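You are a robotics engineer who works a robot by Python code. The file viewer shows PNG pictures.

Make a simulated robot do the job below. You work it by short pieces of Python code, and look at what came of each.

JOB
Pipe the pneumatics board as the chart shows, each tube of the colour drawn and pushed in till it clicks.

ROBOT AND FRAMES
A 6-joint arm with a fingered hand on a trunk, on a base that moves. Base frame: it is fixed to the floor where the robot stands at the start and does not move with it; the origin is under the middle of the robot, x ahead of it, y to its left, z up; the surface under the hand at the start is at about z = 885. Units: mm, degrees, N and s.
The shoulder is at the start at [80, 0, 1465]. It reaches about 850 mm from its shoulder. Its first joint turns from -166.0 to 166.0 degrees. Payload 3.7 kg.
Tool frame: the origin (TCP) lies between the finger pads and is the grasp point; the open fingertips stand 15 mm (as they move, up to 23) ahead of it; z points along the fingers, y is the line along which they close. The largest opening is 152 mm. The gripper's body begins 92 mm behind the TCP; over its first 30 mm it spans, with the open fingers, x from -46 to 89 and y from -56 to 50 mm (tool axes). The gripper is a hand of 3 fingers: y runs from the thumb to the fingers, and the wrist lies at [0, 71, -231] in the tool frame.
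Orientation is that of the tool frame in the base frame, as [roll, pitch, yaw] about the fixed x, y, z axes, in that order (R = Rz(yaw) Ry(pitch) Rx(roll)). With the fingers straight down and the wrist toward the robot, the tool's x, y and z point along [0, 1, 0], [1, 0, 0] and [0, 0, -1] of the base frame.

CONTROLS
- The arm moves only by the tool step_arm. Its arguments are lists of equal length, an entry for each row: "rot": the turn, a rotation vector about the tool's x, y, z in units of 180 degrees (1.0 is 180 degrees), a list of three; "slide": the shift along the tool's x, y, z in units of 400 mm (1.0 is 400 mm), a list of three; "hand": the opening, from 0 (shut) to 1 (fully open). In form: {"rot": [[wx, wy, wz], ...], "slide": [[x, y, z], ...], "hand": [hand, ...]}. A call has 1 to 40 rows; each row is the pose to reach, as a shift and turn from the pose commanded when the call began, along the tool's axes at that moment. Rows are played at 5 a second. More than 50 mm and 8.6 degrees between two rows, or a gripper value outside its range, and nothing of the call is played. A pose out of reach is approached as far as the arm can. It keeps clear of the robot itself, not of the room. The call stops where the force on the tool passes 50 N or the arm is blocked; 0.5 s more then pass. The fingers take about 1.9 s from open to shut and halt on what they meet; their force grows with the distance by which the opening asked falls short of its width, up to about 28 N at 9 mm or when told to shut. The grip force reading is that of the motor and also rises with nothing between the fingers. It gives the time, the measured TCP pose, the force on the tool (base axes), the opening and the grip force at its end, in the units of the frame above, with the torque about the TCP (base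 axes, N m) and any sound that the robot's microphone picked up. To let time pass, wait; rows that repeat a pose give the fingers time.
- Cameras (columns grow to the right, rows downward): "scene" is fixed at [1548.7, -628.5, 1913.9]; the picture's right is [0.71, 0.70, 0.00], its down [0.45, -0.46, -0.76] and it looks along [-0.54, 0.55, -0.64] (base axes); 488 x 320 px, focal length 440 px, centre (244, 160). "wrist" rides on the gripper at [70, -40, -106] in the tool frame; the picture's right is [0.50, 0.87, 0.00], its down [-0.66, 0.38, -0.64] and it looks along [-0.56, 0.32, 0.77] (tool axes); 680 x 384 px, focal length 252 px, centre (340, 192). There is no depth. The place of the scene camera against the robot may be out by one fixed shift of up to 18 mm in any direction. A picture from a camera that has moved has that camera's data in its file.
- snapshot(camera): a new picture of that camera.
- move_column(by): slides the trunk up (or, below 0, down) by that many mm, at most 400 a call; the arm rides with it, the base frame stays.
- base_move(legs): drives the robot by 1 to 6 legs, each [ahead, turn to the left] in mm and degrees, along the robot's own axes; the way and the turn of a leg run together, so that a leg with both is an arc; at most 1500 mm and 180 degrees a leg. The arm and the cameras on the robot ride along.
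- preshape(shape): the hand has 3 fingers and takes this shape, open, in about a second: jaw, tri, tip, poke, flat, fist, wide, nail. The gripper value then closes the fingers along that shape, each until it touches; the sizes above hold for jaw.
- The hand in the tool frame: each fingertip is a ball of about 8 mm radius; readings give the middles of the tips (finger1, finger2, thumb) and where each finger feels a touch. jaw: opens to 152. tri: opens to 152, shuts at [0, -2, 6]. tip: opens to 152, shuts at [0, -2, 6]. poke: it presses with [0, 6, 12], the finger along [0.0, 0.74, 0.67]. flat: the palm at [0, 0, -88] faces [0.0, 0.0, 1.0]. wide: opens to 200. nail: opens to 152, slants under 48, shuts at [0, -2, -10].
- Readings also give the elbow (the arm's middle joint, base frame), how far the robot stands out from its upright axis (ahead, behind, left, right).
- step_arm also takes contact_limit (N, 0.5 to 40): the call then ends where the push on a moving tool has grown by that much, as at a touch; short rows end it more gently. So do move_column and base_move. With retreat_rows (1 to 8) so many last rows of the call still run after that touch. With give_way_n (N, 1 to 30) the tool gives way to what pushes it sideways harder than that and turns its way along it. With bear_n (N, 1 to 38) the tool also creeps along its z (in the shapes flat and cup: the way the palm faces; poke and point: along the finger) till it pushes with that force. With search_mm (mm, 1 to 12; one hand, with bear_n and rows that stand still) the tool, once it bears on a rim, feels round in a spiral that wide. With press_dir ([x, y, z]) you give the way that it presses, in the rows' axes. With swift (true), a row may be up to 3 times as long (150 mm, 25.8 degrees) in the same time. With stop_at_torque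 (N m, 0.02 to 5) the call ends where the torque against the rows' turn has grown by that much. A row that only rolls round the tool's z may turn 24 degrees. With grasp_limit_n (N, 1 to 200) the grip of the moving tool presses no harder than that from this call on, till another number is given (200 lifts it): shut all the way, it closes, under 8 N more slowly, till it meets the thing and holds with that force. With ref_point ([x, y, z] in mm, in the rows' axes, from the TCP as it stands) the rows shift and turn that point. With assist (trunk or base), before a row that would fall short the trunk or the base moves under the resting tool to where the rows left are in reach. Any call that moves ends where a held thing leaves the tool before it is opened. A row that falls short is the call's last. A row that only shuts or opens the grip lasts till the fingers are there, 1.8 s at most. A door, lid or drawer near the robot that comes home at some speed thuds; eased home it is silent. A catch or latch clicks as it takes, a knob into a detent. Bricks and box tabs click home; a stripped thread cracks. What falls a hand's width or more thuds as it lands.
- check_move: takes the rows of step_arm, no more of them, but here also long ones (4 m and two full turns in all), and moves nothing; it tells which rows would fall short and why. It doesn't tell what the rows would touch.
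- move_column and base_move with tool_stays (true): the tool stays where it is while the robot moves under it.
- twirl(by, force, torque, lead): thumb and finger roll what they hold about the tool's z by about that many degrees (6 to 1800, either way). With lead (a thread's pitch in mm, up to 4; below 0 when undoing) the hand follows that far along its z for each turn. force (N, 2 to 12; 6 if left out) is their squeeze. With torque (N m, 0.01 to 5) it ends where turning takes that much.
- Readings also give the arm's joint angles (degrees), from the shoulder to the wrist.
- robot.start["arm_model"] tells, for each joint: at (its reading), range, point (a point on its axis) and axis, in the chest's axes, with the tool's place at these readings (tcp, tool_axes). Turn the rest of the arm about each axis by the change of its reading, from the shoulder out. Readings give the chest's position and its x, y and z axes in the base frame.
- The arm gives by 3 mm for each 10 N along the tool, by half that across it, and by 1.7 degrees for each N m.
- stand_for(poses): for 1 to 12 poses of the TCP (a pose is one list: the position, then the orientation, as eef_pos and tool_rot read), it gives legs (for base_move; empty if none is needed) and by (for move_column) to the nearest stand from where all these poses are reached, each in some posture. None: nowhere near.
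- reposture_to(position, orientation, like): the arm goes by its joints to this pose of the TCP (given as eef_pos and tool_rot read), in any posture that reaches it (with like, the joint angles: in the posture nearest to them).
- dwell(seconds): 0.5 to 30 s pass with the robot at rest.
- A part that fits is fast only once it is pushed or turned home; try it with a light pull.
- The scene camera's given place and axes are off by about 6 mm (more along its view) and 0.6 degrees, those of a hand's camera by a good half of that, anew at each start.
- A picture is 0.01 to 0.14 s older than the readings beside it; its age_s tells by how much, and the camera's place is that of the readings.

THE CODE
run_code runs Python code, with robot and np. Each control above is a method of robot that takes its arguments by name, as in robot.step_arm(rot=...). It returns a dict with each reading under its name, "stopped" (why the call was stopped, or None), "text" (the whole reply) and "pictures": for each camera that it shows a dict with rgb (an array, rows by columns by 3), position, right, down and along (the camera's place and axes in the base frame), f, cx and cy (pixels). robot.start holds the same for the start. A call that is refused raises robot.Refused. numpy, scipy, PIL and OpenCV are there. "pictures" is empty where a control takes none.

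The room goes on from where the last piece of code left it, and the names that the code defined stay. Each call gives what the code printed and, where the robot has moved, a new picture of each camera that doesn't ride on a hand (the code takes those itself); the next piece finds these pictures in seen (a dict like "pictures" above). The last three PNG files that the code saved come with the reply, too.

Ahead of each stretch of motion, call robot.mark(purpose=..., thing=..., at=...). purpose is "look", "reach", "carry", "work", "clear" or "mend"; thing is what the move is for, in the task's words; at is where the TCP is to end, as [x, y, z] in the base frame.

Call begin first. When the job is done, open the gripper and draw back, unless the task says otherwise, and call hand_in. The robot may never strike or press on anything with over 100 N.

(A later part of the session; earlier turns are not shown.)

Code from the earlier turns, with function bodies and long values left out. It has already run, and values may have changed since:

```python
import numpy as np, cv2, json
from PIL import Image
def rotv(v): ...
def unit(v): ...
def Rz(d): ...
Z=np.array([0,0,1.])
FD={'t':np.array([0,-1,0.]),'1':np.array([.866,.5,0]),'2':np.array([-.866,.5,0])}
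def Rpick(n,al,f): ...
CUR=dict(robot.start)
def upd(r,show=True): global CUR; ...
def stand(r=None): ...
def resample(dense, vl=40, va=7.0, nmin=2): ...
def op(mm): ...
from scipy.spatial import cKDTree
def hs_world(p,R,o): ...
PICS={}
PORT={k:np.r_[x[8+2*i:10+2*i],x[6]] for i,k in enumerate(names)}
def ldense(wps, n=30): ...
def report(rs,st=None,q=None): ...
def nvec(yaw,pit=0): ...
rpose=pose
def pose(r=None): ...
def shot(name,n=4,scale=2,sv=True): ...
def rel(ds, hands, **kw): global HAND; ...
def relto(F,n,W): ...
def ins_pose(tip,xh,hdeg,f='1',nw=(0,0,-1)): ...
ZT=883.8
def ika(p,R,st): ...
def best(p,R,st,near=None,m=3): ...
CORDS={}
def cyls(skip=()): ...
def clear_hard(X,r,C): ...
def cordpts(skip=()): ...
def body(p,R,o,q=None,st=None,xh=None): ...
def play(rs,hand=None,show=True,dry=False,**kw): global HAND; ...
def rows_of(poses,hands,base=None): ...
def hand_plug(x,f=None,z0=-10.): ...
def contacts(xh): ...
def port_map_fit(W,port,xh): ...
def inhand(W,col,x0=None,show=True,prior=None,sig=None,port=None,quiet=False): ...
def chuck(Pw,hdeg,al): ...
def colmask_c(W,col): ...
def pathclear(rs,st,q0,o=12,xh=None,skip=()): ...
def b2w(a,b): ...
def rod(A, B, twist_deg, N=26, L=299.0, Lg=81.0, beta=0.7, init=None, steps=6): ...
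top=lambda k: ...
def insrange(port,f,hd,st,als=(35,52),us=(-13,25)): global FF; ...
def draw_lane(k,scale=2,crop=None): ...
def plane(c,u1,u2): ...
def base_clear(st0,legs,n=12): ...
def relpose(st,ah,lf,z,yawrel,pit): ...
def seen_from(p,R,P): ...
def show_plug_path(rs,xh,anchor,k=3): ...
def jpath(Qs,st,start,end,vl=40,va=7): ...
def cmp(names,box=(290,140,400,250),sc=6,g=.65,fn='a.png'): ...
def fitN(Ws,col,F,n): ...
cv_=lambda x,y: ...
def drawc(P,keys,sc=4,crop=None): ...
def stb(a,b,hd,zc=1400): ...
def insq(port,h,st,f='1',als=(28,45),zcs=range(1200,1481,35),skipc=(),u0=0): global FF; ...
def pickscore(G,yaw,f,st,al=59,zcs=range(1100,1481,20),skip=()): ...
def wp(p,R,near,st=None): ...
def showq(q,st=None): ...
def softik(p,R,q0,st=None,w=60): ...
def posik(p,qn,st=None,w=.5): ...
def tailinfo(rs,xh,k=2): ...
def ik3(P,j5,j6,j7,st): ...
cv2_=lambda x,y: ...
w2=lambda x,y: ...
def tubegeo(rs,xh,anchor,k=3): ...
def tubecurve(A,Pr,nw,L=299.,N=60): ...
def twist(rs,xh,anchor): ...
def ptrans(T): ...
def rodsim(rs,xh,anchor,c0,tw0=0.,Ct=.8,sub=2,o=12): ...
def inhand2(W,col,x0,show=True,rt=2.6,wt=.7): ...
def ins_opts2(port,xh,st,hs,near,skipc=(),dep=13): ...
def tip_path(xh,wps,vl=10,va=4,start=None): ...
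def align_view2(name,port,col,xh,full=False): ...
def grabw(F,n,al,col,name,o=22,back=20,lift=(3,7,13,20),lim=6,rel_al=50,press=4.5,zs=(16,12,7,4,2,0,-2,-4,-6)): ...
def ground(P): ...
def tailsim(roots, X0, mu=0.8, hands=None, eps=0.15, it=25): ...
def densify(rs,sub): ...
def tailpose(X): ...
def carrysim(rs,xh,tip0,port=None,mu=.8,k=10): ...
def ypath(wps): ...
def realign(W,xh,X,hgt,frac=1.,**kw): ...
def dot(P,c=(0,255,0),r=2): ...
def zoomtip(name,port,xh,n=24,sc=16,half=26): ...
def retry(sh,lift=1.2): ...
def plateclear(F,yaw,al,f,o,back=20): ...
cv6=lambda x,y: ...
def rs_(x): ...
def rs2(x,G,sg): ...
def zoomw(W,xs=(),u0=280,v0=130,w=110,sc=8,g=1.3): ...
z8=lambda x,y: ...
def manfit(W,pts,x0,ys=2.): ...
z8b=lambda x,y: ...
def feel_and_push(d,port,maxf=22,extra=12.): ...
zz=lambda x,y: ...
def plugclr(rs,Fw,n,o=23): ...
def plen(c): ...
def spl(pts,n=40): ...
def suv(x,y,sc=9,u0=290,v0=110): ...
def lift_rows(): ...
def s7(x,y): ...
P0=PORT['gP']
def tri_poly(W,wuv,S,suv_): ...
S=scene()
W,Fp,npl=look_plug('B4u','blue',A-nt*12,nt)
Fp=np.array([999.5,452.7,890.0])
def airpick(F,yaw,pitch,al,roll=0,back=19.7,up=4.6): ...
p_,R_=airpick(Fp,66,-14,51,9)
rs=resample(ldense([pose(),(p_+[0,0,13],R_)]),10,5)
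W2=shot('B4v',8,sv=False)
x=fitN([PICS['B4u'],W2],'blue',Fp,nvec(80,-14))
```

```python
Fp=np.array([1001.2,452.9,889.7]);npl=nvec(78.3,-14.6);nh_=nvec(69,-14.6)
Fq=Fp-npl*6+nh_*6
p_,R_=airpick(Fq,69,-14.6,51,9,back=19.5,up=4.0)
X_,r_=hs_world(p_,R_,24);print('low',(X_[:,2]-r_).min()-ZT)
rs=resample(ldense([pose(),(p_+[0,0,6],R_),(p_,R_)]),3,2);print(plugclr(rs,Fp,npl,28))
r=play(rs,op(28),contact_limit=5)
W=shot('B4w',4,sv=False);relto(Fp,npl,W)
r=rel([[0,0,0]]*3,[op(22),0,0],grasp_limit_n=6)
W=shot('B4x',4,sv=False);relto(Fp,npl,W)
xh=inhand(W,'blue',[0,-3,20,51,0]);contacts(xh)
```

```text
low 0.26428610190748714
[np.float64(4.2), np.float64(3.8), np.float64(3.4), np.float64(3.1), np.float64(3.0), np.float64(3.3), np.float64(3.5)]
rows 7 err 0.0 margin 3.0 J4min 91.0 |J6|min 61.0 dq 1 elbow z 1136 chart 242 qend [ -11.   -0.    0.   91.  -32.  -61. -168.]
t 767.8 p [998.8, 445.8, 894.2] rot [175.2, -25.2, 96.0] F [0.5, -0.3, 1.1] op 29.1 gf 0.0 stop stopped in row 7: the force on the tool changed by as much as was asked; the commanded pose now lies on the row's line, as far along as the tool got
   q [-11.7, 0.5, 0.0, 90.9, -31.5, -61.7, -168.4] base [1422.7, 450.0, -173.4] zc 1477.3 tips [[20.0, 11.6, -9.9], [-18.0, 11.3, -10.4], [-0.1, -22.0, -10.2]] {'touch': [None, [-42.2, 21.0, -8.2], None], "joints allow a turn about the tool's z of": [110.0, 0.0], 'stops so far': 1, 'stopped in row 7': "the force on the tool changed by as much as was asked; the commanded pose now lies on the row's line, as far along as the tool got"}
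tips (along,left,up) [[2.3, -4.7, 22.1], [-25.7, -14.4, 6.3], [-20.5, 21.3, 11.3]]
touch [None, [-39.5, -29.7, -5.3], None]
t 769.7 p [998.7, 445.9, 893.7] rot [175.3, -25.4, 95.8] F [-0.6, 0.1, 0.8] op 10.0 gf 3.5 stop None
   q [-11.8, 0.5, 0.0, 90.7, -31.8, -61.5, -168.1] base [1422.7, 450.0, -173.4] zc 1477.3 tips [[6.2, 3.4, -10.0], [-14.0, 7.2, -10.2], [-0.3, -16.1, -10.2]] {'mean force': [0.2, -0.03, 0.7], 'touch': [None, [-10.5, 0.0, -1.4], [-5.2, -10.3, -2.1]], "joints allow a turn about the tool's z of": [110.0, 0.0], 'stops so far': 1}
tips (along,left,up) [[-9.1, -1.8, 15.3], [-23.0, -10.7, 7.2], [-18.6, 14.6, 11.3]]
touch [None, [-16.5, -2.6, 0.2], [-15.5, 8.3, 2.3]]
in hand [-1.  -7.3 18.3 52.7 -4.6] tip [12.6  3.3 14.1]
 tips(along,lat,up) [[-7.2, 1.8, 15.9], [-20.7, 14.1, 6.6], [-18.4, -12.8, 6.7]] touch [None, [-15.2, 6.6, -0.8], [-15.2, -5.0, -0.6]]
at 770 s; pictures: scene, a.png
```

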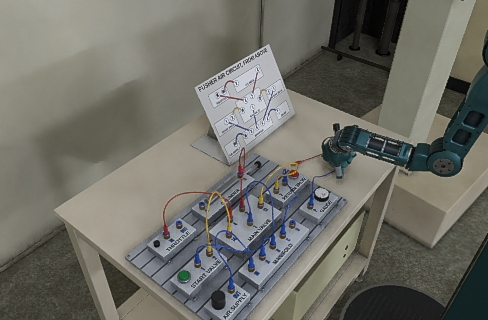

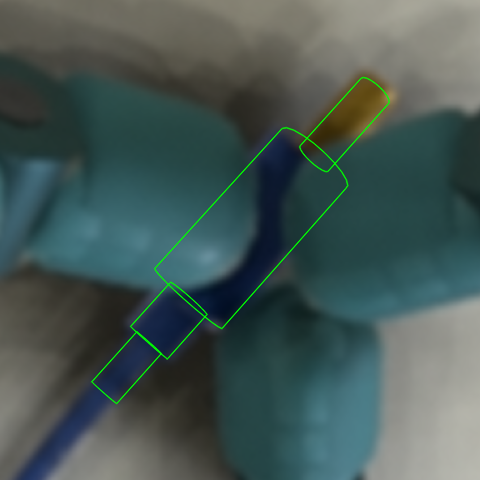

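```python
Fh,nh=hand_plug(xh);Fc=W['tp']+W['tR']@Fh;nc=W['tR']@nh;print('plug now',Fc.round(1),np.degrees(np.arctan2(nc[1],nc[0])).round(1),np.degrees(np.arcsin(nc[2])).round(1))
Fc=np.array([Fc[0]*.5+1001.2*.5,Fc[1]*.5+452.9*.5,889.7])
for yaw,pit,al,roll,up in ((63,-8,53,3,3.0),(64,-8,52,4,3.),(62,-8,53,2,2.5),(65,-10,50,5,3.)):
    p_,R_=airpick(Fc-npl*6+nvec(yaw,pit)*6,yaw,pit,al,roll,back=19.5,up=up);q=[q for q in ika(p_,R_,stand()) if q[5]<0][0];X_,r_=hs_world(p_,R_,22)
    T=[p_+R_@(FD[k]*14-10*Z) for k in '2t']
    print(yaw,pit,al,roll,'J7',q[6].round(1),'low',((X_[:,2]-r_).min()-ZT).round(1),'tips',np.round(T,1).tolist(),p_.round(1))
p,R=pose();print([(p+R@(FD[k]*14-10*Z)).round(1) for k in '2t'])
```

```text
plug now [998.8 452.2 888.5] 73.2 -12.1
63 -8 53 3 J7 -167.6 low 0.5 tips [[1003.8, 429.7, 895.4], [982.3, 440.8, 896.7]] [997.9 445.1 890.7]
64 -8 52 4 J7 -167.2 low -0.4 tips [[1004.1, 429.7, 895.2], [982.5, 440.5, 896.9]] [998.  445.2 890.9]
62 -8 53 2 J7 -167.6 low 0.6 tips [[1003.5, 429.6, 895.1], [982.1, 441.1, 896.0]] [997.8 445.1 890.2]
65 -10 50 5 J7 -167.0 low -0.5 tips [[1004.5, 429.9, 895.5], [982.8, 440.4, 897.5]] [998.1 445.3 891.4]
[array([1007.2,  431. ,  897.5]), array([985.2, 440.5, 901.1])]
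at 770 s; pictures: none, as the robot has not moved
```

```python
yaw,pit,al,roll,up=62.5,-8,53,2,2.5
p_,R_=airpick(Fc+[.5,0,0]-npl*8+nvec(yaw,pit)*8,yaw,pit,al,roll,back=19.5,up=up)
robot.mark(purpose='mend',thing='blue tube free end',at=p_.tolist())
p0,R0=pose()
rs=[(p0+[0,0,.7],R0)]+resample(ldense([(p0+[0,0,.7],R0),(p_+[0,0,.5],R_)]),3,3)+[(p_-[0,0,1.],R_)]
assert report(rs)
r=upd(robot.step_arm(**rows_of(rs,[op(21)]*len(rs),(p0,R0))))
W=shot('B4y',6,sv=False);x=fitN([W],'blue',Fc,npl);print(x.round(1));relto(Fc,npl,W)
```

```text
rows 7 err 0.0 margin 4.0 J4min 83.0 |J6|min 62.0 dq 2 elbow z 1136 chart 233 qend [ -11.    7.    0.   83.  -31.  -69. -168.]
t 772.0 p [999.4, 445.1, 890.0] rot [166.3, -25.6, 94.9] F [0.2, -0.2, 3.8] op 20.2 gf 0.1 stop None
   q [-11.2, 7.4, 0.0, 82.4, -30.5, -69.6, -167.9] base [1422.7, 450.0, -173.4] zc 1477.4 tips [[16.6, 9.8, -10.1], [-16.1, 8.9, -9.8], [-0.3, -19.2, -9.7]] {'touch': [None, [-38.8, 17.4, -7.8], None], "joints allow a turn about the tool's z of": [100.0, 0.0], 'stops so far': 1}
[994.5 453.1 896.3  80.6 -11.6]
tips (along,left,up) [[-1.8, -4.8, 19.8], [-25.5, -12.1, 5.2], [-17.3, 18.0, 6.0]]
touch [None, [-39.7, -25.8, -4.5], None]
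at 772 s; pictures: scene, a.png
```

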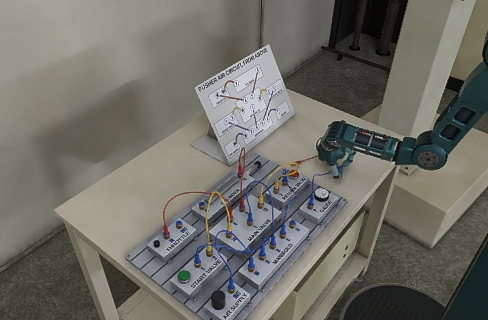

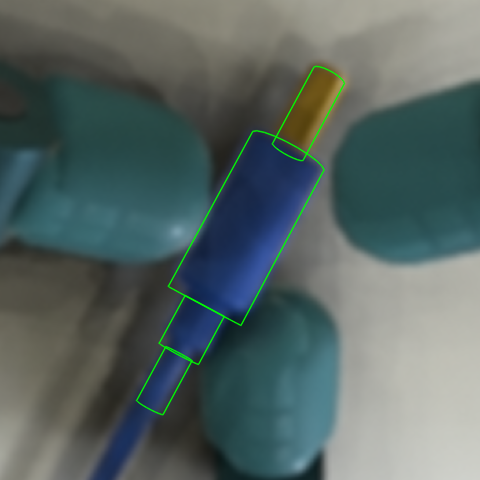

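```python
robot.mark(purpose='reach',thing='blue tube free end',at=pose()[0].tolist())
r=rel([[-1.5,.6,0]]*3,[0,0,0],grasp_limit_n=6)
W=shot('B4z',6,sv=False);relto(Fc,npl,W)
xh=inhand(W,'blue',[0,-3,20,51,0]);contacts(xh)
```

```text
t 773.2 p [996.3, 445.3, 890.8] rot [166.4, -25.6, 94.8] F [0.3, 0.4, 1.8] op 12.0 gf 5.9 stop None
   q [-11.0, 7.7, 0.0, 82.0, -30.5, -69.3, -168.0] base [1422.7, 450.0, -173.4] zc 1477.3 tips [[7.9, 5.4, -13.0], [-12.7, 7.6, -10.9], [0.4, -14.4, -9.2]] {'mean force': [0.62, -0.32, 3.2], 'touch': [[3.8, 0.0, -4.3], [-10.2, -0.3, -3.6], [-5.0, -8.7, -3.0]], "joints allow a turn about the tool's z of": [100.0, 0.0], 'stops so far': 1}
tips (along,left,up) [[-10.2, 0.5, 16.2], [-23.6, -6.8, 5.9], [-15.5, 16.7, 5.4]]
touch [[-8.0, 3.6, 5.6], [-17.7, 0.4, -1.1], [-14.5, 9.4, -1.2]]
in hand [-1.1 -2.4 19.9 48.6 -7.4] tip [15.7  3.1 12.7]
 tips(along,lat,up) [[-9.8, 3.1, 15.6], [-22.4, 13.8, 2.9], [-17.8, -11.4, 1.9]] touch [[-8.4, 0.7, 4.9], [-17.9, 6.2, -3.7], [-16.0, -3.5, -4.0]]
at 773 s; pictures: scene, a.png
```

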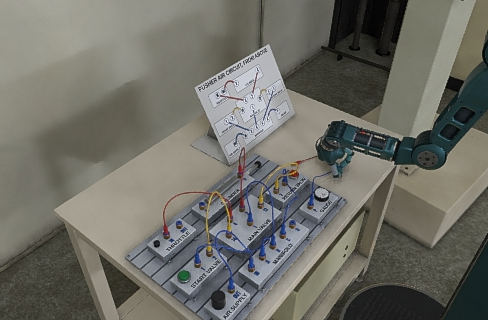

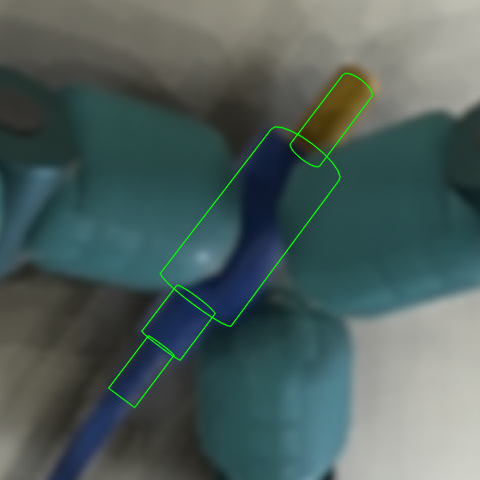

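```python
p0,R0=pose();pL=p0+[16,-6,22];RL=Rz(-4)@R0
rs=[(p0+[0,0,3],R0),(p0+[2,0,7],Rz(-1)@R0),(p0+[8,-2,14],Rz(-2.5)@R0),(pL,RL)]
robot.mark(purpose='carry',thing='blue tube free end',at=pL.tolist())
r=play(rs,0,grasp_limit_n=7)
W=shot('B4A',8,sv=False);xh=inhand(W,'blue',xh);contacts(xh)
Image.fromarray(zoomw(W,[xh],g=1.5)).save('b.png')
```

```text
rows 4 err 0.0 margin 3.0 J4min 83.0 |J6|min 70.0 dq 3 elbow z 1141 chart 231 qend [ -12.    6.    0.   89.  -31.  -77. -166.]
t 774.6 p [1012.3, 438.7, 911.3] rot [166.3, -26.1, 91.0] F [0.6, 0.2, 0.4] op 10.8 gf 4.6 stop None
   q [-13.0, 6.1, 0.0, 88.5, -31.9, -76.5, -165.5] base [1422.7, 450.0, -173.4] zc 1477.3 tips [[10.4, 6.3, -10.8], [-12.9, 6.9, -9.4], [0.0, -13.4, -9.9]] {'touch': [[5.6, 1.0, -3.4], [-11.3, -0.2, -5.0], [-4.6, -8.6, -4.2]], "joints allow a turn about the tool's z of": [90.0, 0.0], 'stops so far': 1}
in hand [-0.6 -2.2 20.4 46.6 -4.6] tip [14.6  4.7 13.8]
 tips(along,lat,up) [[-7.1, 1.9, 16.0], [-21.6, 13.0, 1.3], [-19.2, -10.9, 2.4]] touch [[-6.8, -0.2, 5.9], [-19.6, 6.2, -3.4], [-17.0, -4.3, -2.9]]
at 775 s; pictures: scene, a.png, b.png
```

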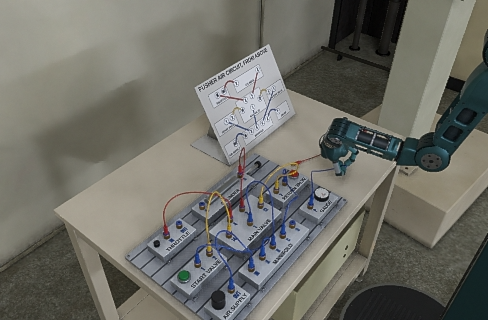

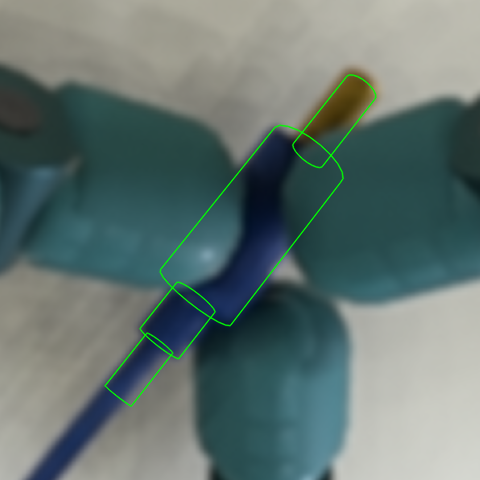

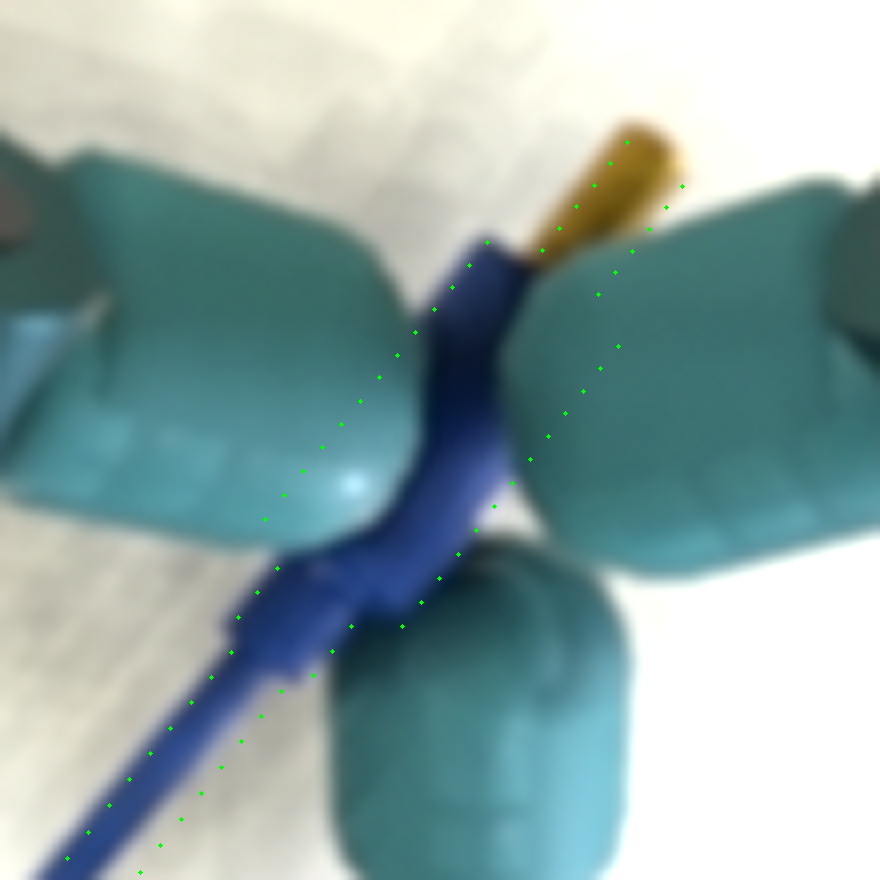

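```python
sZ=stand()
for al in (30,44):
    print(al);ins_opts2('mD',np.array([0,-2.8,20.8,al,0]),sZ,(186,194,202,210,220,230,240),np.array([-60,20,0,90,-60,-90,-70.]),skipc=('B4',))
KD=cKDTree(cordpts(('B4',)));C=cyls(skip=('mD',))
for h in (194,205,215,225,235):
    p_,R_=chuck([1066.2,91,960.5],h,15);q=best(p_,R_,stand())
    if q is None: print(h,None);continue
    X_,r_=body(p_-[0,0,7],R_,20,q,stand());c=clear_hard(X_,r_,C);k=KD.query(X_)[0]-r_
    print('chuck',h,q.round(),c.min().round(),c.argmin(),k.min().round(),k.argmin())
import dis
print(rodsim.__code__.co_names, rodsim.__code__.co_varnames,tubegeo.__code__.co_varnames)
```

```text
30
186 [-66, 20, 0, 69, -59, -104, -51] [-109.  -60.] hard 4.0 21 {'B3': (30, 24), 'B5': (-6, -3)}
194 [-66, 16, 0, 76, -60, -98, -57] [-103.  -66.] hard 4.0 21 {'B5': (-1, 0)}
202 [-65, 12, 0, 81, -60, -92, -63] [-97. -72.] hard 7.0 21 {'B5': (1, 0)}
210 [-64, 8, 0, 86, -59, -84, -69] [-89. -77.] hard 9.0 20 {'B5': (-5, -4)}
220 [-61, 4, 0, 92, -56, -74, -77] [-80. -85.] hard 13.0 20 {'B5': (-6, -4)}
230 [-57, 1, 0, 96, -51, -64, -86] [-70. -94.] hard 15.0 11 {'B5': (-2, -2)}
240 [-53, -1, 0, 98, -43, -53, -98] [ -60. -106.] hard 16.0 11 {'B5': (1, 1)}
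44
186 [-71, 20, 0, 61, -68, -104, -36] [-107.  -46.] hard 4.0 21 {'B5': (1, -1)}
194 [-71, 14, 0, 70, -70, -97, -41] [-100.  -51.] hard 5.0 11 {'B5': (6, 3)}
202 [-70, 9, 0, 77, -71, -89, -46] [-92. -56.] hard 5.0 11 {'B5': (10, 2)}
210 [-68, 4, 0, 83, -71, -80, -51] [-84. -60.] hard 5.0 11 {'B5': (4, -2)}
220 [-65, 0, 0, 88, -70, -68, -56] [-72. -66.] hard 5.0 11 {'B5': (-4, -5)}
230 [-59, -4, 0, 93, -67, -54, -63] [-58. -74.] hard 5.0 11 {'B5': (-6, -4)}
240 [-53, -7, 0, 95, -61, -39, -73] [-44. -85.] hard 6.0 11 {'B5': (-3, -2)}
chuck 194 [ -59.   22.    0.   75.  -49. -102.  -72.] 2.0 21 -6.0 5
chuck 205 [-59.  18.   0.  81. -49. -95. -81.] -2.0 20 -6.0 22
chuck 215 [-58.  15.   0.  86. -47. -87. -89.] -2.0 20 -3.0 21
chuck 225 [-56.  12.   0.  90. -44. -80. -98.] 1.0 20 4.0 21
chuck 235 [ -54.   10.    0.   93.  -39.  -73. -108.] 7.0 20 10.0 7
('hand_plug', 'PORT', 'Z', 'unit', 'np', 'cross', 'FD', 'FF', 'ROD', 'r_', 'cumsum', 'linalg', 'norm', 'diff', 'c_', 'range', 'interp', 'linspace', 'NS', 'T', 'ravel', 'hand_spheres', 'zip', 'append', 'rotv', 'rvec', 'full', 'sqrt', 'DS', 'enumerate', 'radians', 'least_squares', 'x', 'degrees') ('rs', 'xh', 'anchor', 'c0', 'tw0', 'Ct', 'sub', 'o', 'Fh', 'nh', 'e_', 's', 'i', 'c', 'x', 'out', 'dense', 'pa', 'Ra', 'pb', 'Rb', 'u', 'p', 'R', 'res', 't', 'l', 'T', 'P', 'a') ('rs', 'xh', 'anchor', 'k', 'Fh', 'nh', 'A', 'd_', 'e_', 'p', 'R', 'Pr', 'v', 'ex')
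at 775 s; pictures: none, as the robot has not moved
```

```python
HH=206;xa=np.array([0,-2.8,20.8,42,0.])
p0,R0=pose();q0=np.array(CUR['joint angles'],float)
p1,R1=ins_pose(PORT['mD']+[0,0,24],xa,HH);q1=best(p1,R1,sZ,np.array([-60,0,0,90,-60,-90,-60.]));showq(q0,sZ);showq(q1,sZ)
B4c=CORDS.pop('B4')
WPS=[((1050,400,975),-30,-85,-148),((1105,310,1030),-42,-95,-110),((1130,205,1050),-60,-96,-75),((1105,125,1030),-68,-88,-62)]
rs=ypath(WPS)
Fh,nh=hand_plug(xh);root=p0+R0@(Fh-31*nh)
c0=spl([P0+31*Z,(1053,195,992),(1044,212,1004),(1030,232,1005),(1010,268,990),(997,300,968),(992,345,940),root-R0@nh*30,root])
print(plen(c0))
o=rodsim(rs,xa,'gP',c0);print(type(o),len(o),type(o[0]))
try: tubegeo(rs,xa,'gP')
except Exception as e: print(e)
```

```text
[-13, 6, 0, 88, -32, -76, -166] [1011.  434.  912.] [ 0.22  0.43 -0.87]
[-68, 6, 0, 90, -69, -88, -59] [1068.   92.  987.] [-0.6  -0.29 -0.74]
[-15, -6, 0, 118, -30, -85, -148] [1050.  400.  975.] [ 0.05  0.14 -0.99]
[-39, -15, 0, 136, -42, -95, -110] [1105.  310. 1030.] [-0.21 -0.15 -0.97]
[-69, -15, 0, 131, -60, -96, -75] [1130.  205. 1050.] [-0.47 -0.38 -0.8 ]
[-72, -6, 0, 111, -68, -88, -62] [1105.  125. 1030.] [-0.58 -0.43 -0.69]
 hard [27, 42, 57, 71, 82, 87, 92, 94, 92, 89, 97, 94, 82, 78, 79, 48, 29, 24]
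 cord [125, 142, 159, 166, 165, 153, 143, 134, 123, 117, 117, 110, 95, 77, 56, 30, 8, -2]
 J4 90.0 137.0 J6 -96.0 -77.0 J7 -164.0 -59.0 err 0.0 rows 18
rows 18 err 0.0 margin 8.0 J4min 90.0 |J6|min 77.0 dq 10 elbow z 1134 chart 257 qend [-68.   6.   0.  90. -69. -88. -59.]
288.7778686857751
<class 'list'> 18 <class 'tuple'>
  rear [1006, 418, 926] exit yaw 237 el 22 dist 238 anchor(z,-d,e) [-158, 101, 163] bend 42
  rear [1034, 396, 981] exit yaw 227 el 38 dist 207 anchor(z,-d,e) [-67, 116, 161] bend 52
  rear [1080, 349, 1026] exit yaw 212 el 53 dist 169 anchor(z,-d,e) [20, 101, 124] bend 71
  rear [1105, 267, 1059] exit yaw 195 el 70 dist 125 anchor(z,-d,e) [75, 53, 42] bend 102
  rear [1119, 190, 1071] exit yaw 129 el 82 dist 116 anchor(z,-d,e) [76, 7, -38] bend 127
  rear [1091, 106, 1029] exit yaw 80 el 86 dist 107 anchor(z,-d,e) [0, -16, -91] bend 97
  rear [1066, 91, 1010] exit yaw 59 el 90 dist 106 anchor(z,-d,e) [-26, -23, -94] bend 88
at 775 s; pictures: none, as the robot has not moved
```

```python
print([ (type(a),np.shape(a)) for a in o[0]])
import matplotlib;matplotlib.use('Agg');import matplotlib.pyplot as plt
def plot_loop(rs,o,idx,name='a.png',lim=((900,1230),(-20,480))):
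    fig,ax=plt.subplots(2,len(idx),figsize=(4*len(idx),9))
    for j,i in enumerate(idx):
        Pm=[a for a in o[i] if np.ndim(a)==2 and np.shape(a)[1]==3][0];X_,r_=hs_world(*rs[i],12)
        for a_,(u,v) in zip(ax[:,j],((0,1),(1,2))):
            for k,c in CORDS.items(): a_.plot(c[:,u],c[:,v],{'R':'r','B':'c','Y':'y'}[k[0]],lw=1)
            for x,r in zip(X_,r_): a_.add_patch(plt.Circle((x[u],x[v]),r,color='g',alpha=.15))
            a_.plot(Pm[:,u],Pm[:,v],'b.-');a_.set_aspect('equal')
        ax[0,j].set_xlim(*lim[0]);ax[0,j].set_ylim(*lim[1]);ax[1,j].set_xlim(*lim[1]);ax[1,j].set_ylim(880,1250)
    plt.tight_layout();plt.savefig(name,dpi=70);plt.close()
plot_loop(rs,o,[5,9,12,15,17])
```

```text
[(<class 'numpy.ndarray'>, (21, 3)), (<class 'numpy.float64'>, ()), (<class 'numpy.float64'>, ())]
Traceback (most recent call last):
  File "code448", line 2, in <module>
    import matplotlib;matplotlib.use('Agg');import matplotlib.pyplot as plt
    ^^^^^^^^^^^^^^^^^
ModuleNotFoundError: No module named 'matplotlib'
at 775 s; pictures: none, as the robot has not moved
```

```python
def plot_loop(rs,Ps,idx,name='a.png',lim=((900,1260),(-20,480)),zl=(880,1250),sc=.9):
    cols=[]
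    for i in idx:
        Pm=Ps[i];X_,r_=hs_world(*rs[i],12);ims=[]
        for (u,v),(lu,lv) in (((0,1),lim),((0,2),(lim[0],zl))):
            im=np.full((int((lv[1]-lv[0])*sc),int((lu[1]-lu[0])*sc),3),255,np.uint8)
            f=lambda x:(int((x[u]-lu[0])*sc),int((lv[1]-x[v])*sc))
            for x,r in zip(X_,r_): cv2.circle(im,f(x),int(r*sc),(90,170,150),1)
            for k,c in CORDS.items(): cv2.polylines(im,[np.array([f(x) for x in c])],False,{'R':(255,0,0),'B':(0,190,255),'Y':(220,180,0)}[k[0]],1)
            for k,P_ in PORT.items(): cv2.circle(im,f(P_),4,(0,0,0),1)
            cv2.polylines(im,[np.array([f(x) for x in Pm])],False,(0,0,255),2);cv2.rectangle(im,(0,0),(im.shape[1]-1,im.shape[0]-1),(0,0,0),1);ims.append(im)
        cols.append(np.vstack(ims))
    Image.fromarray(np.hstack(cols)).save(name)
plot_loop(rs,[a[0] for a in o],[5,9,12,15,17]);print([(round(a[1]),round(a[2])) for a in o])
```

```text
[(16, 3007), (22, 3070), (22, 3567), (17, 3996), (10, 4267), (1, 4375), (-13, 4264), (-28, 3947), (-40, 3542), (-57, 3027), (-80, 3423), (-101, 4877), (-104, 5991), (-118, 7213), (-145, 7645), (-171, 7487), (-186, 7946), (-189, 8290)]
at 775 s; pictures: a.png
```

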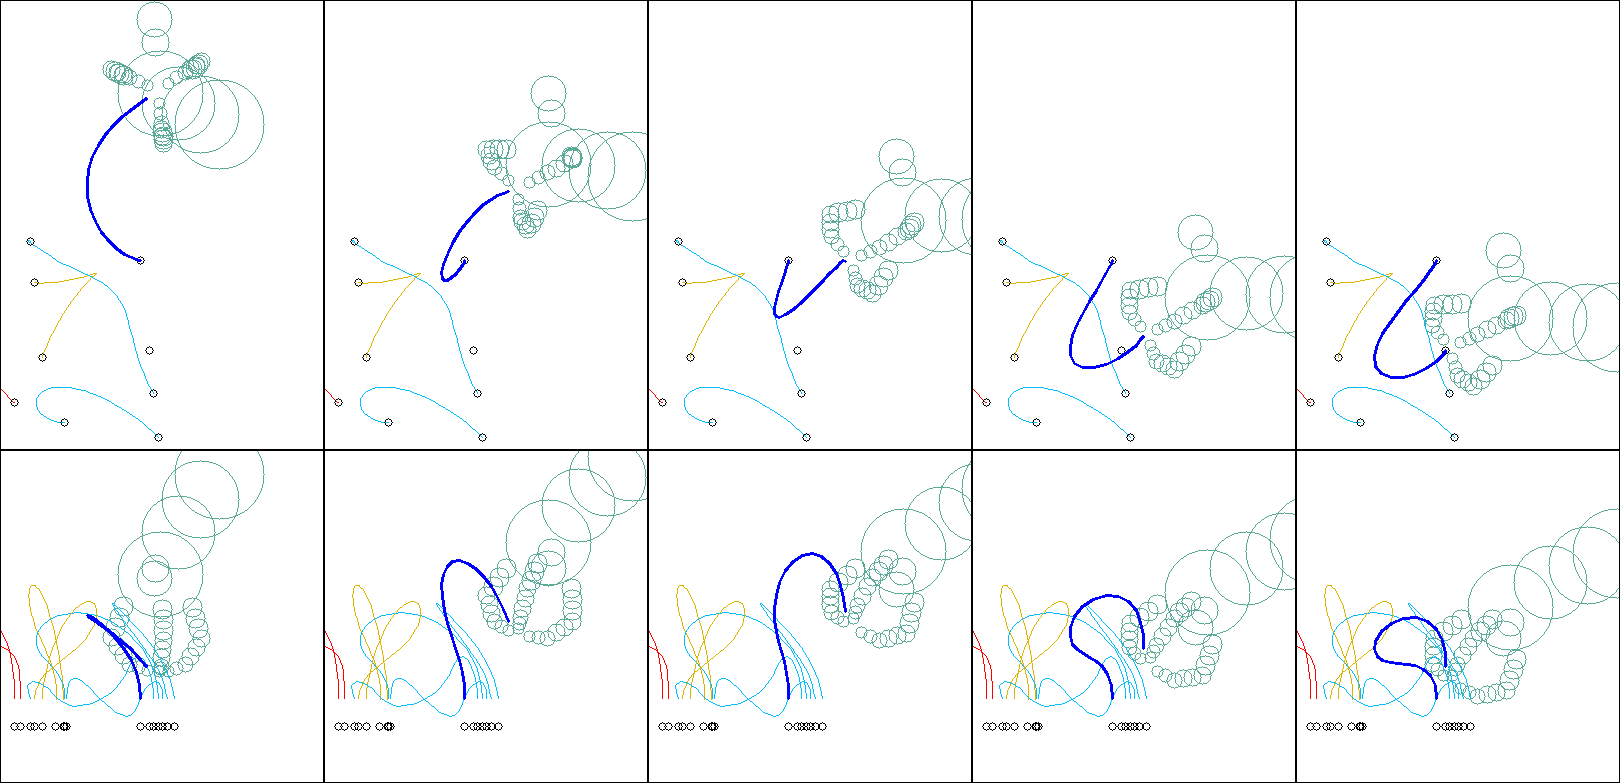

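```python
robot.mark(purpose='carry',thing='blue tube end to manifold port D',at=p1.tolist())
r=play(rs,0,grasp_limit_n=13)
W=shot('mDa',12,sv=False);xh0=xh.copy()
xh=inhand(W,'blue',[0,-3,20.6,44,0],show=False,port=PORT['mD']);contacts(xh)
X,uv,rr=port_map_fit(W,'mD',xh);Fh,nh=hand_plug(xh);nw=W['tR']@nh;d=W['tp']+W['tR']@(Fh+nh*12)-X;print(X.round(1),rr,'tip-port',d.round(1),nw.round(3))
Image.fromarray(zoomw(W,[xh],g=1.5)).save('a.png')
Image.fromarray(np.clip(W['rgb'].astype(float)*1.1,0,255).astype(np.uint8)).resize((1360,768)).save('b.png')
```

```text
rows 18 err 0.0 margin 8.0 J4min 90.0 |J6|min 77.0 dq 10 elbow z 1134 chart 257 qend [-68.   6.   0.  90. -69. -88. -59.]
t 778.7 p [1067.4, 92.5, 989.9] rot [-155.6, 35.7, 63.8] F [1.2, -0.2, 0.3] op 7.7 gf 9.1 stop None
   q [-68.4, 6.8, 0.0, 89.5, -69.0, -87.6, -59.0] base [1422.7, 450.0, -173.4] zc 1477.3 tips [[4.4, 2.4, -14.4], [-11.7, 6.4, -9.9], [0.1, -12.6, -9.8]] {'touch': [[-1.1, 0.0, -7.0], [-11.0, 1.2, -3.7], [-5.0, -7.5, -4.0]], "joints allow a turn about the tool's z of": [250.0, -90.0], 'stops so far': 1}
in hand [ 0.3 -3.  20.1 50.5  0.3] tip [13.5  8.3 12.7]
 tips(along,lat,up) [[-13.6, -0.4, 14.1], [-19.9, 11.1, 3.0], [-19.4, -11.2, 3.4]] touch [[-13.5, 0.3, 4.6], [-17.5, 6.3, -3.1], [-17.1, -4.3, -2.3]]
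[1067.    91.7  941.5] 0.1351314343146151 tip-port [ 3.2  2.8 26.4] [ 0.132  0.056 -0.99 ]
at 779 s; pictures: scene, a.png, b.png
```

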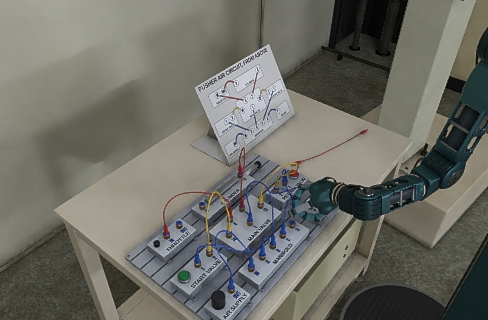

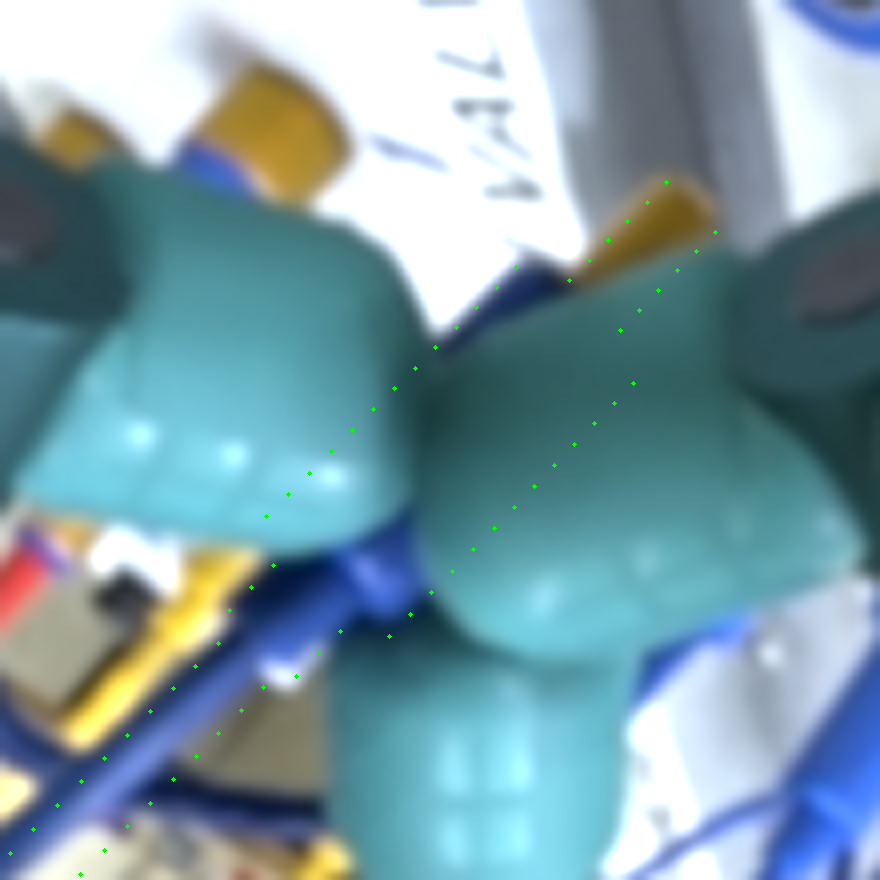

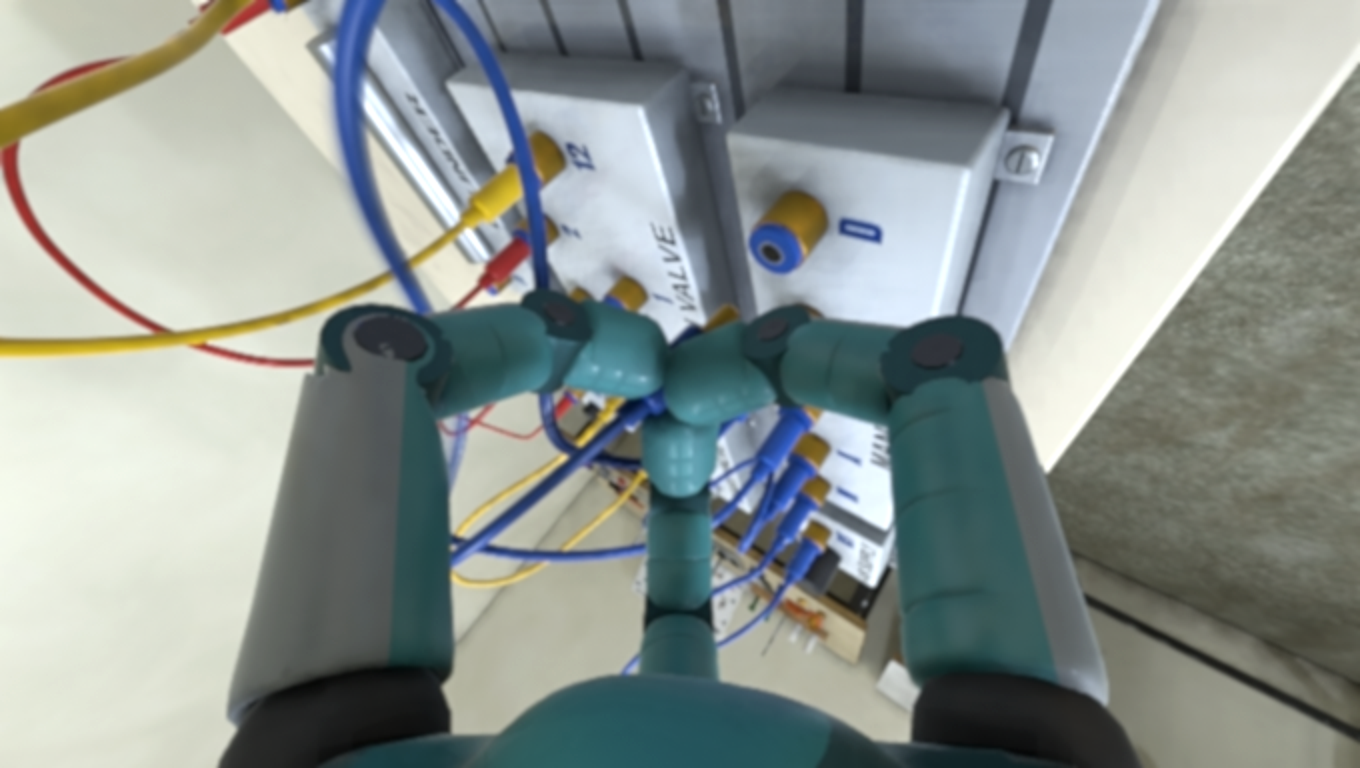

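```python
xh=np.array([0.1,-3.4,20.0,52,-1.5])
ins_opts2('mD',xh,sZ,(206,),np.array(CUR['joint angles']),dep=7)
robot.mark(purpose='carry',thing='blue tube end to manifold port D',at=(pose()[0]-d+[0,0,5]).tolist())
realign(W,xh,X,5,.9)
W=shot('mDb',16,sv=False)
xh=inhand(W,'blue',xh,show=False,port=PORT['mD']);contacts(xh)
X,uv,rr=port_map_fit(W,'mD',xh);Fh,nh=hand_plug(xh);nw=W['tR']@nh;d=W['tp']+W['tR']@(Fh+nh*12)-X;print(X.round(1),rr,'tip-port',d.round(1),nw.round(3))
Image.fromarray(zoomw(W,[xh],g=1.5)).save('a.png')
```

```text
206 [-71, 6, 0, 76, -77, -86, -37] [-88. -47.] hard 6.0 12 {'B5': (11, 3)}
rows 4 err 0.0 margin 28.0 J4min 81.0 |J6|min 85.0 dq 7 elbow z 1140 chart 356 qend [-71.   5.   0.  81. -76. -85. -42.]
t 780.4 p [1066.4, 88.9, 967.8] rot [-149.9, 43.0, 67.3] F [0.2, 0.0, -0.3] op 7.2 gf 9.4 stop None
   q [-70.9, 5.6, 0.0, 80.4, -75.9, -84.9, -42.4] base [1422.7, 450.0, -173.4] zc 1477.3 tips [[3.8, 2.8, -15.2], [-11.7, 6.4, -9.9], [0.1, -12.6, -9.8]] {'touch': [[-2.0, -0.6, -7.8], [-10.2, 0.0, -6.7], [-4.2, -7.9, -4.0]], "joints allow a turn about the tool's z of": [240.0, -100.0], 'stops so far': 1}
in hand [ 0.2 -3.4 19.7 50.   0.7] tip [12.8  8.1 13. ]
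 tips(along,lat,up) [[-14.1, 0.2, 14.9], [-19.5, 11.2, 3.3], [-19.1, -11.2, 3.7]] touch [[-14.5, 0.2, 4.9], [-18.9, 4.9, -0.3], [-16.4, -5.0, -1.6]]
[1067.    90.8  942.4] 0.10584159789313306 tip-port [ 0.4 -2.1  4.6] [ 0.002 -0.038 -0.999]
at 780 s; pictures: scene, a.png
```

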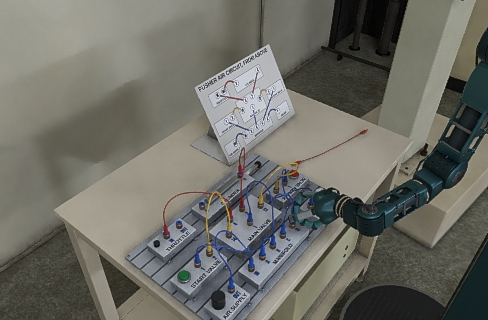

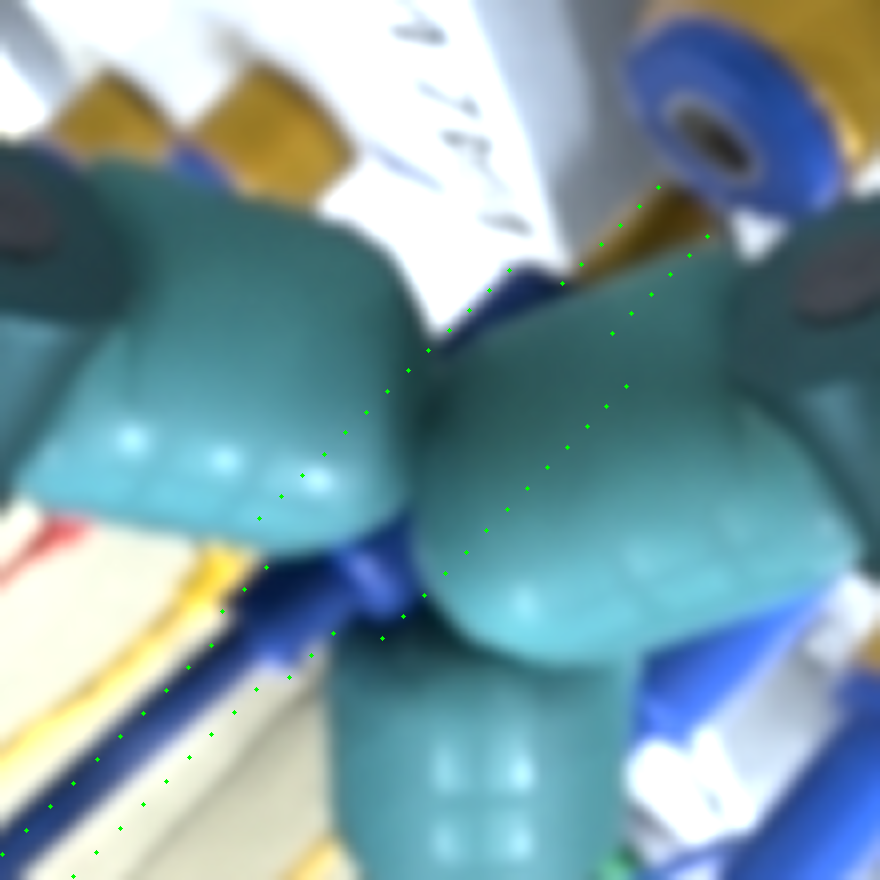

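```python
xh=np.array([0.2,-3.3,21.0,51,0.3]);Fh,nh=hand_plug(xh);nw=W['tR']@nh;d=W['tp']+W['tR']@(Fh+nh*12)-X;print(d.round(1),nw.round(3))
robot.mark(purpose='work',thing='blue tube end into port mD',at=(pose()[0]-[d[0],d[1],d[2]+12]).tolist())
zc_=lambda:(pose()[0][2]+rpose(CUR)[0][2])/2
z0=zc_();zs=np.arange(1.5,d[2]+11,2.)
r=rel([[-d[0],-d[1],-z] for z in zs],[0]*len(zs),contact_limit=6)
print('depth',round(z0-zc_()-d[2],1))
W,X3=zoomtip('mDc','mD',xh,n=24,sc=14,half=32)
Image.fromarray(zoomw(W,[xh],g=1.5)).save('b.png')
```

```text
[ 0.9 -1.6  3.2] [ 0.014 -0.025 -1.   ]
t 782.0 p [1064.7, 90.4, 963.5] rot [-149.7, 43.4, 67.6] F [0.7, -0.2, 0.0] op 5.7 gf 13.1 stop stopped in row 5: the force on the tool changed by as much as was asked; the commanded pose now lies on the row's line, as far along as the tool got
   q [-70.6, 5.5, 0.0, 79.5, -76.2, -84.4, -41.1] base [1422.7, 450.0, -173.4] zc 1477.2 tips [[3.4, 2.2, -15.0], [-11.7, 6.4, -9.9], [0.1, -12.6, -9.8]] {'touch': [[-2.9, -1.1, -9.1], [-10.1, 1.5, -4.0], [-3.7, -7.6, -3.7]], "joints allow a turn about the tool's z of": [240.0, -100.0], 'stops so far': 1, 'stopped in row 5': "the force on the tool changed by as much as was asked; the commanded pose now lies on the row's line, as far along as the tool got"}
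depth 0.8
[1067.20426479   90.52923153  942.68006895] 0.17932947492671955
at 782 s; pictures: scene, a.png, b.png
```

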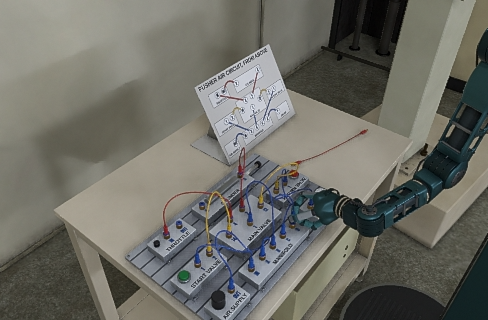

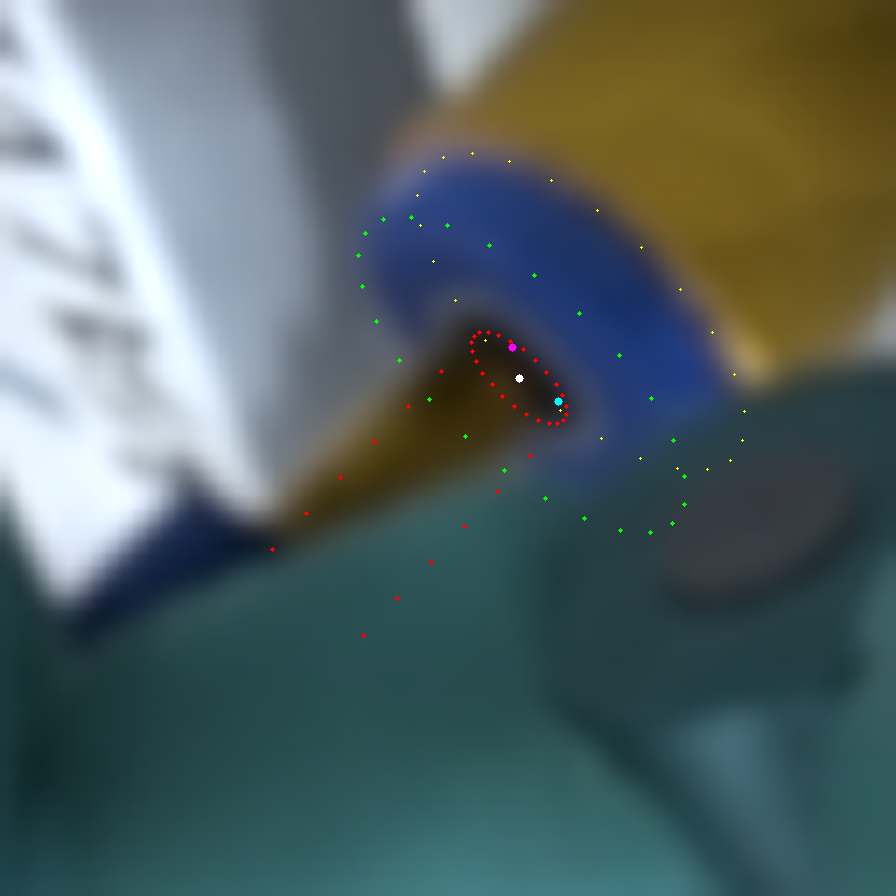

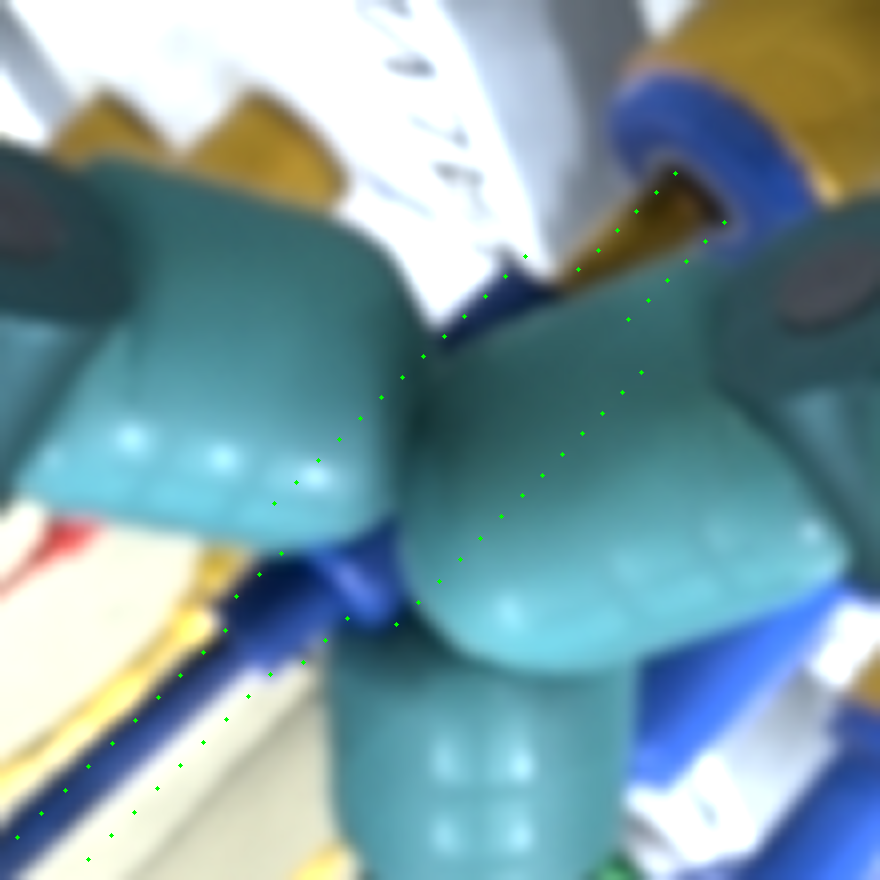

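```python
dep=retry((1.0,1.4),lift=1.0)
W,X3=zoomtip('mDd','mD',xh,n=24,sc=14,half=32)
Image.fromarray(zoomw(W,[xh],g=1.5)).save('b.png')
```

```text
t 784.5 p [1066.9, 92.3, 956.6] rot [-149.7, 43.3, 67.5] F [0.9, -0.4, -1.8] op 3.7 gf 12.7 stop stopped in row 9: the force on the tool changed by as much as was asked; the commanded pose now lies on the row's line, as far along as the tool got
   q [-70.8, 5.4, 0.0, 78.2, -76.3, -84.2, -39.8] base [1422.7, 450.0, -173.4] zc 1477.6 tips [[3.2, 0.5, -14.6], [-13.3, 6.8, -8.6], [0.1, -13.1, -8.0]] {'touch': [[-3.3, -3.4, -8.5], [-10.7, 1.2, -3.0], [-4.8, -8.1, -1.7]], "joints allow a turn about the tool's z of": [240.0, -100.0], 'stops so far': 1, 'stopped in row 9': "the force on the tool changed by as much as was asked; the commanded pose now lies on the row's line, as far along as the tool got"}
depth 6.3 None
[1067.63906442   90.97063694  942.84695803] 0.12108901616210369
at 785 s; pictures: scene, a.png, b.png
```

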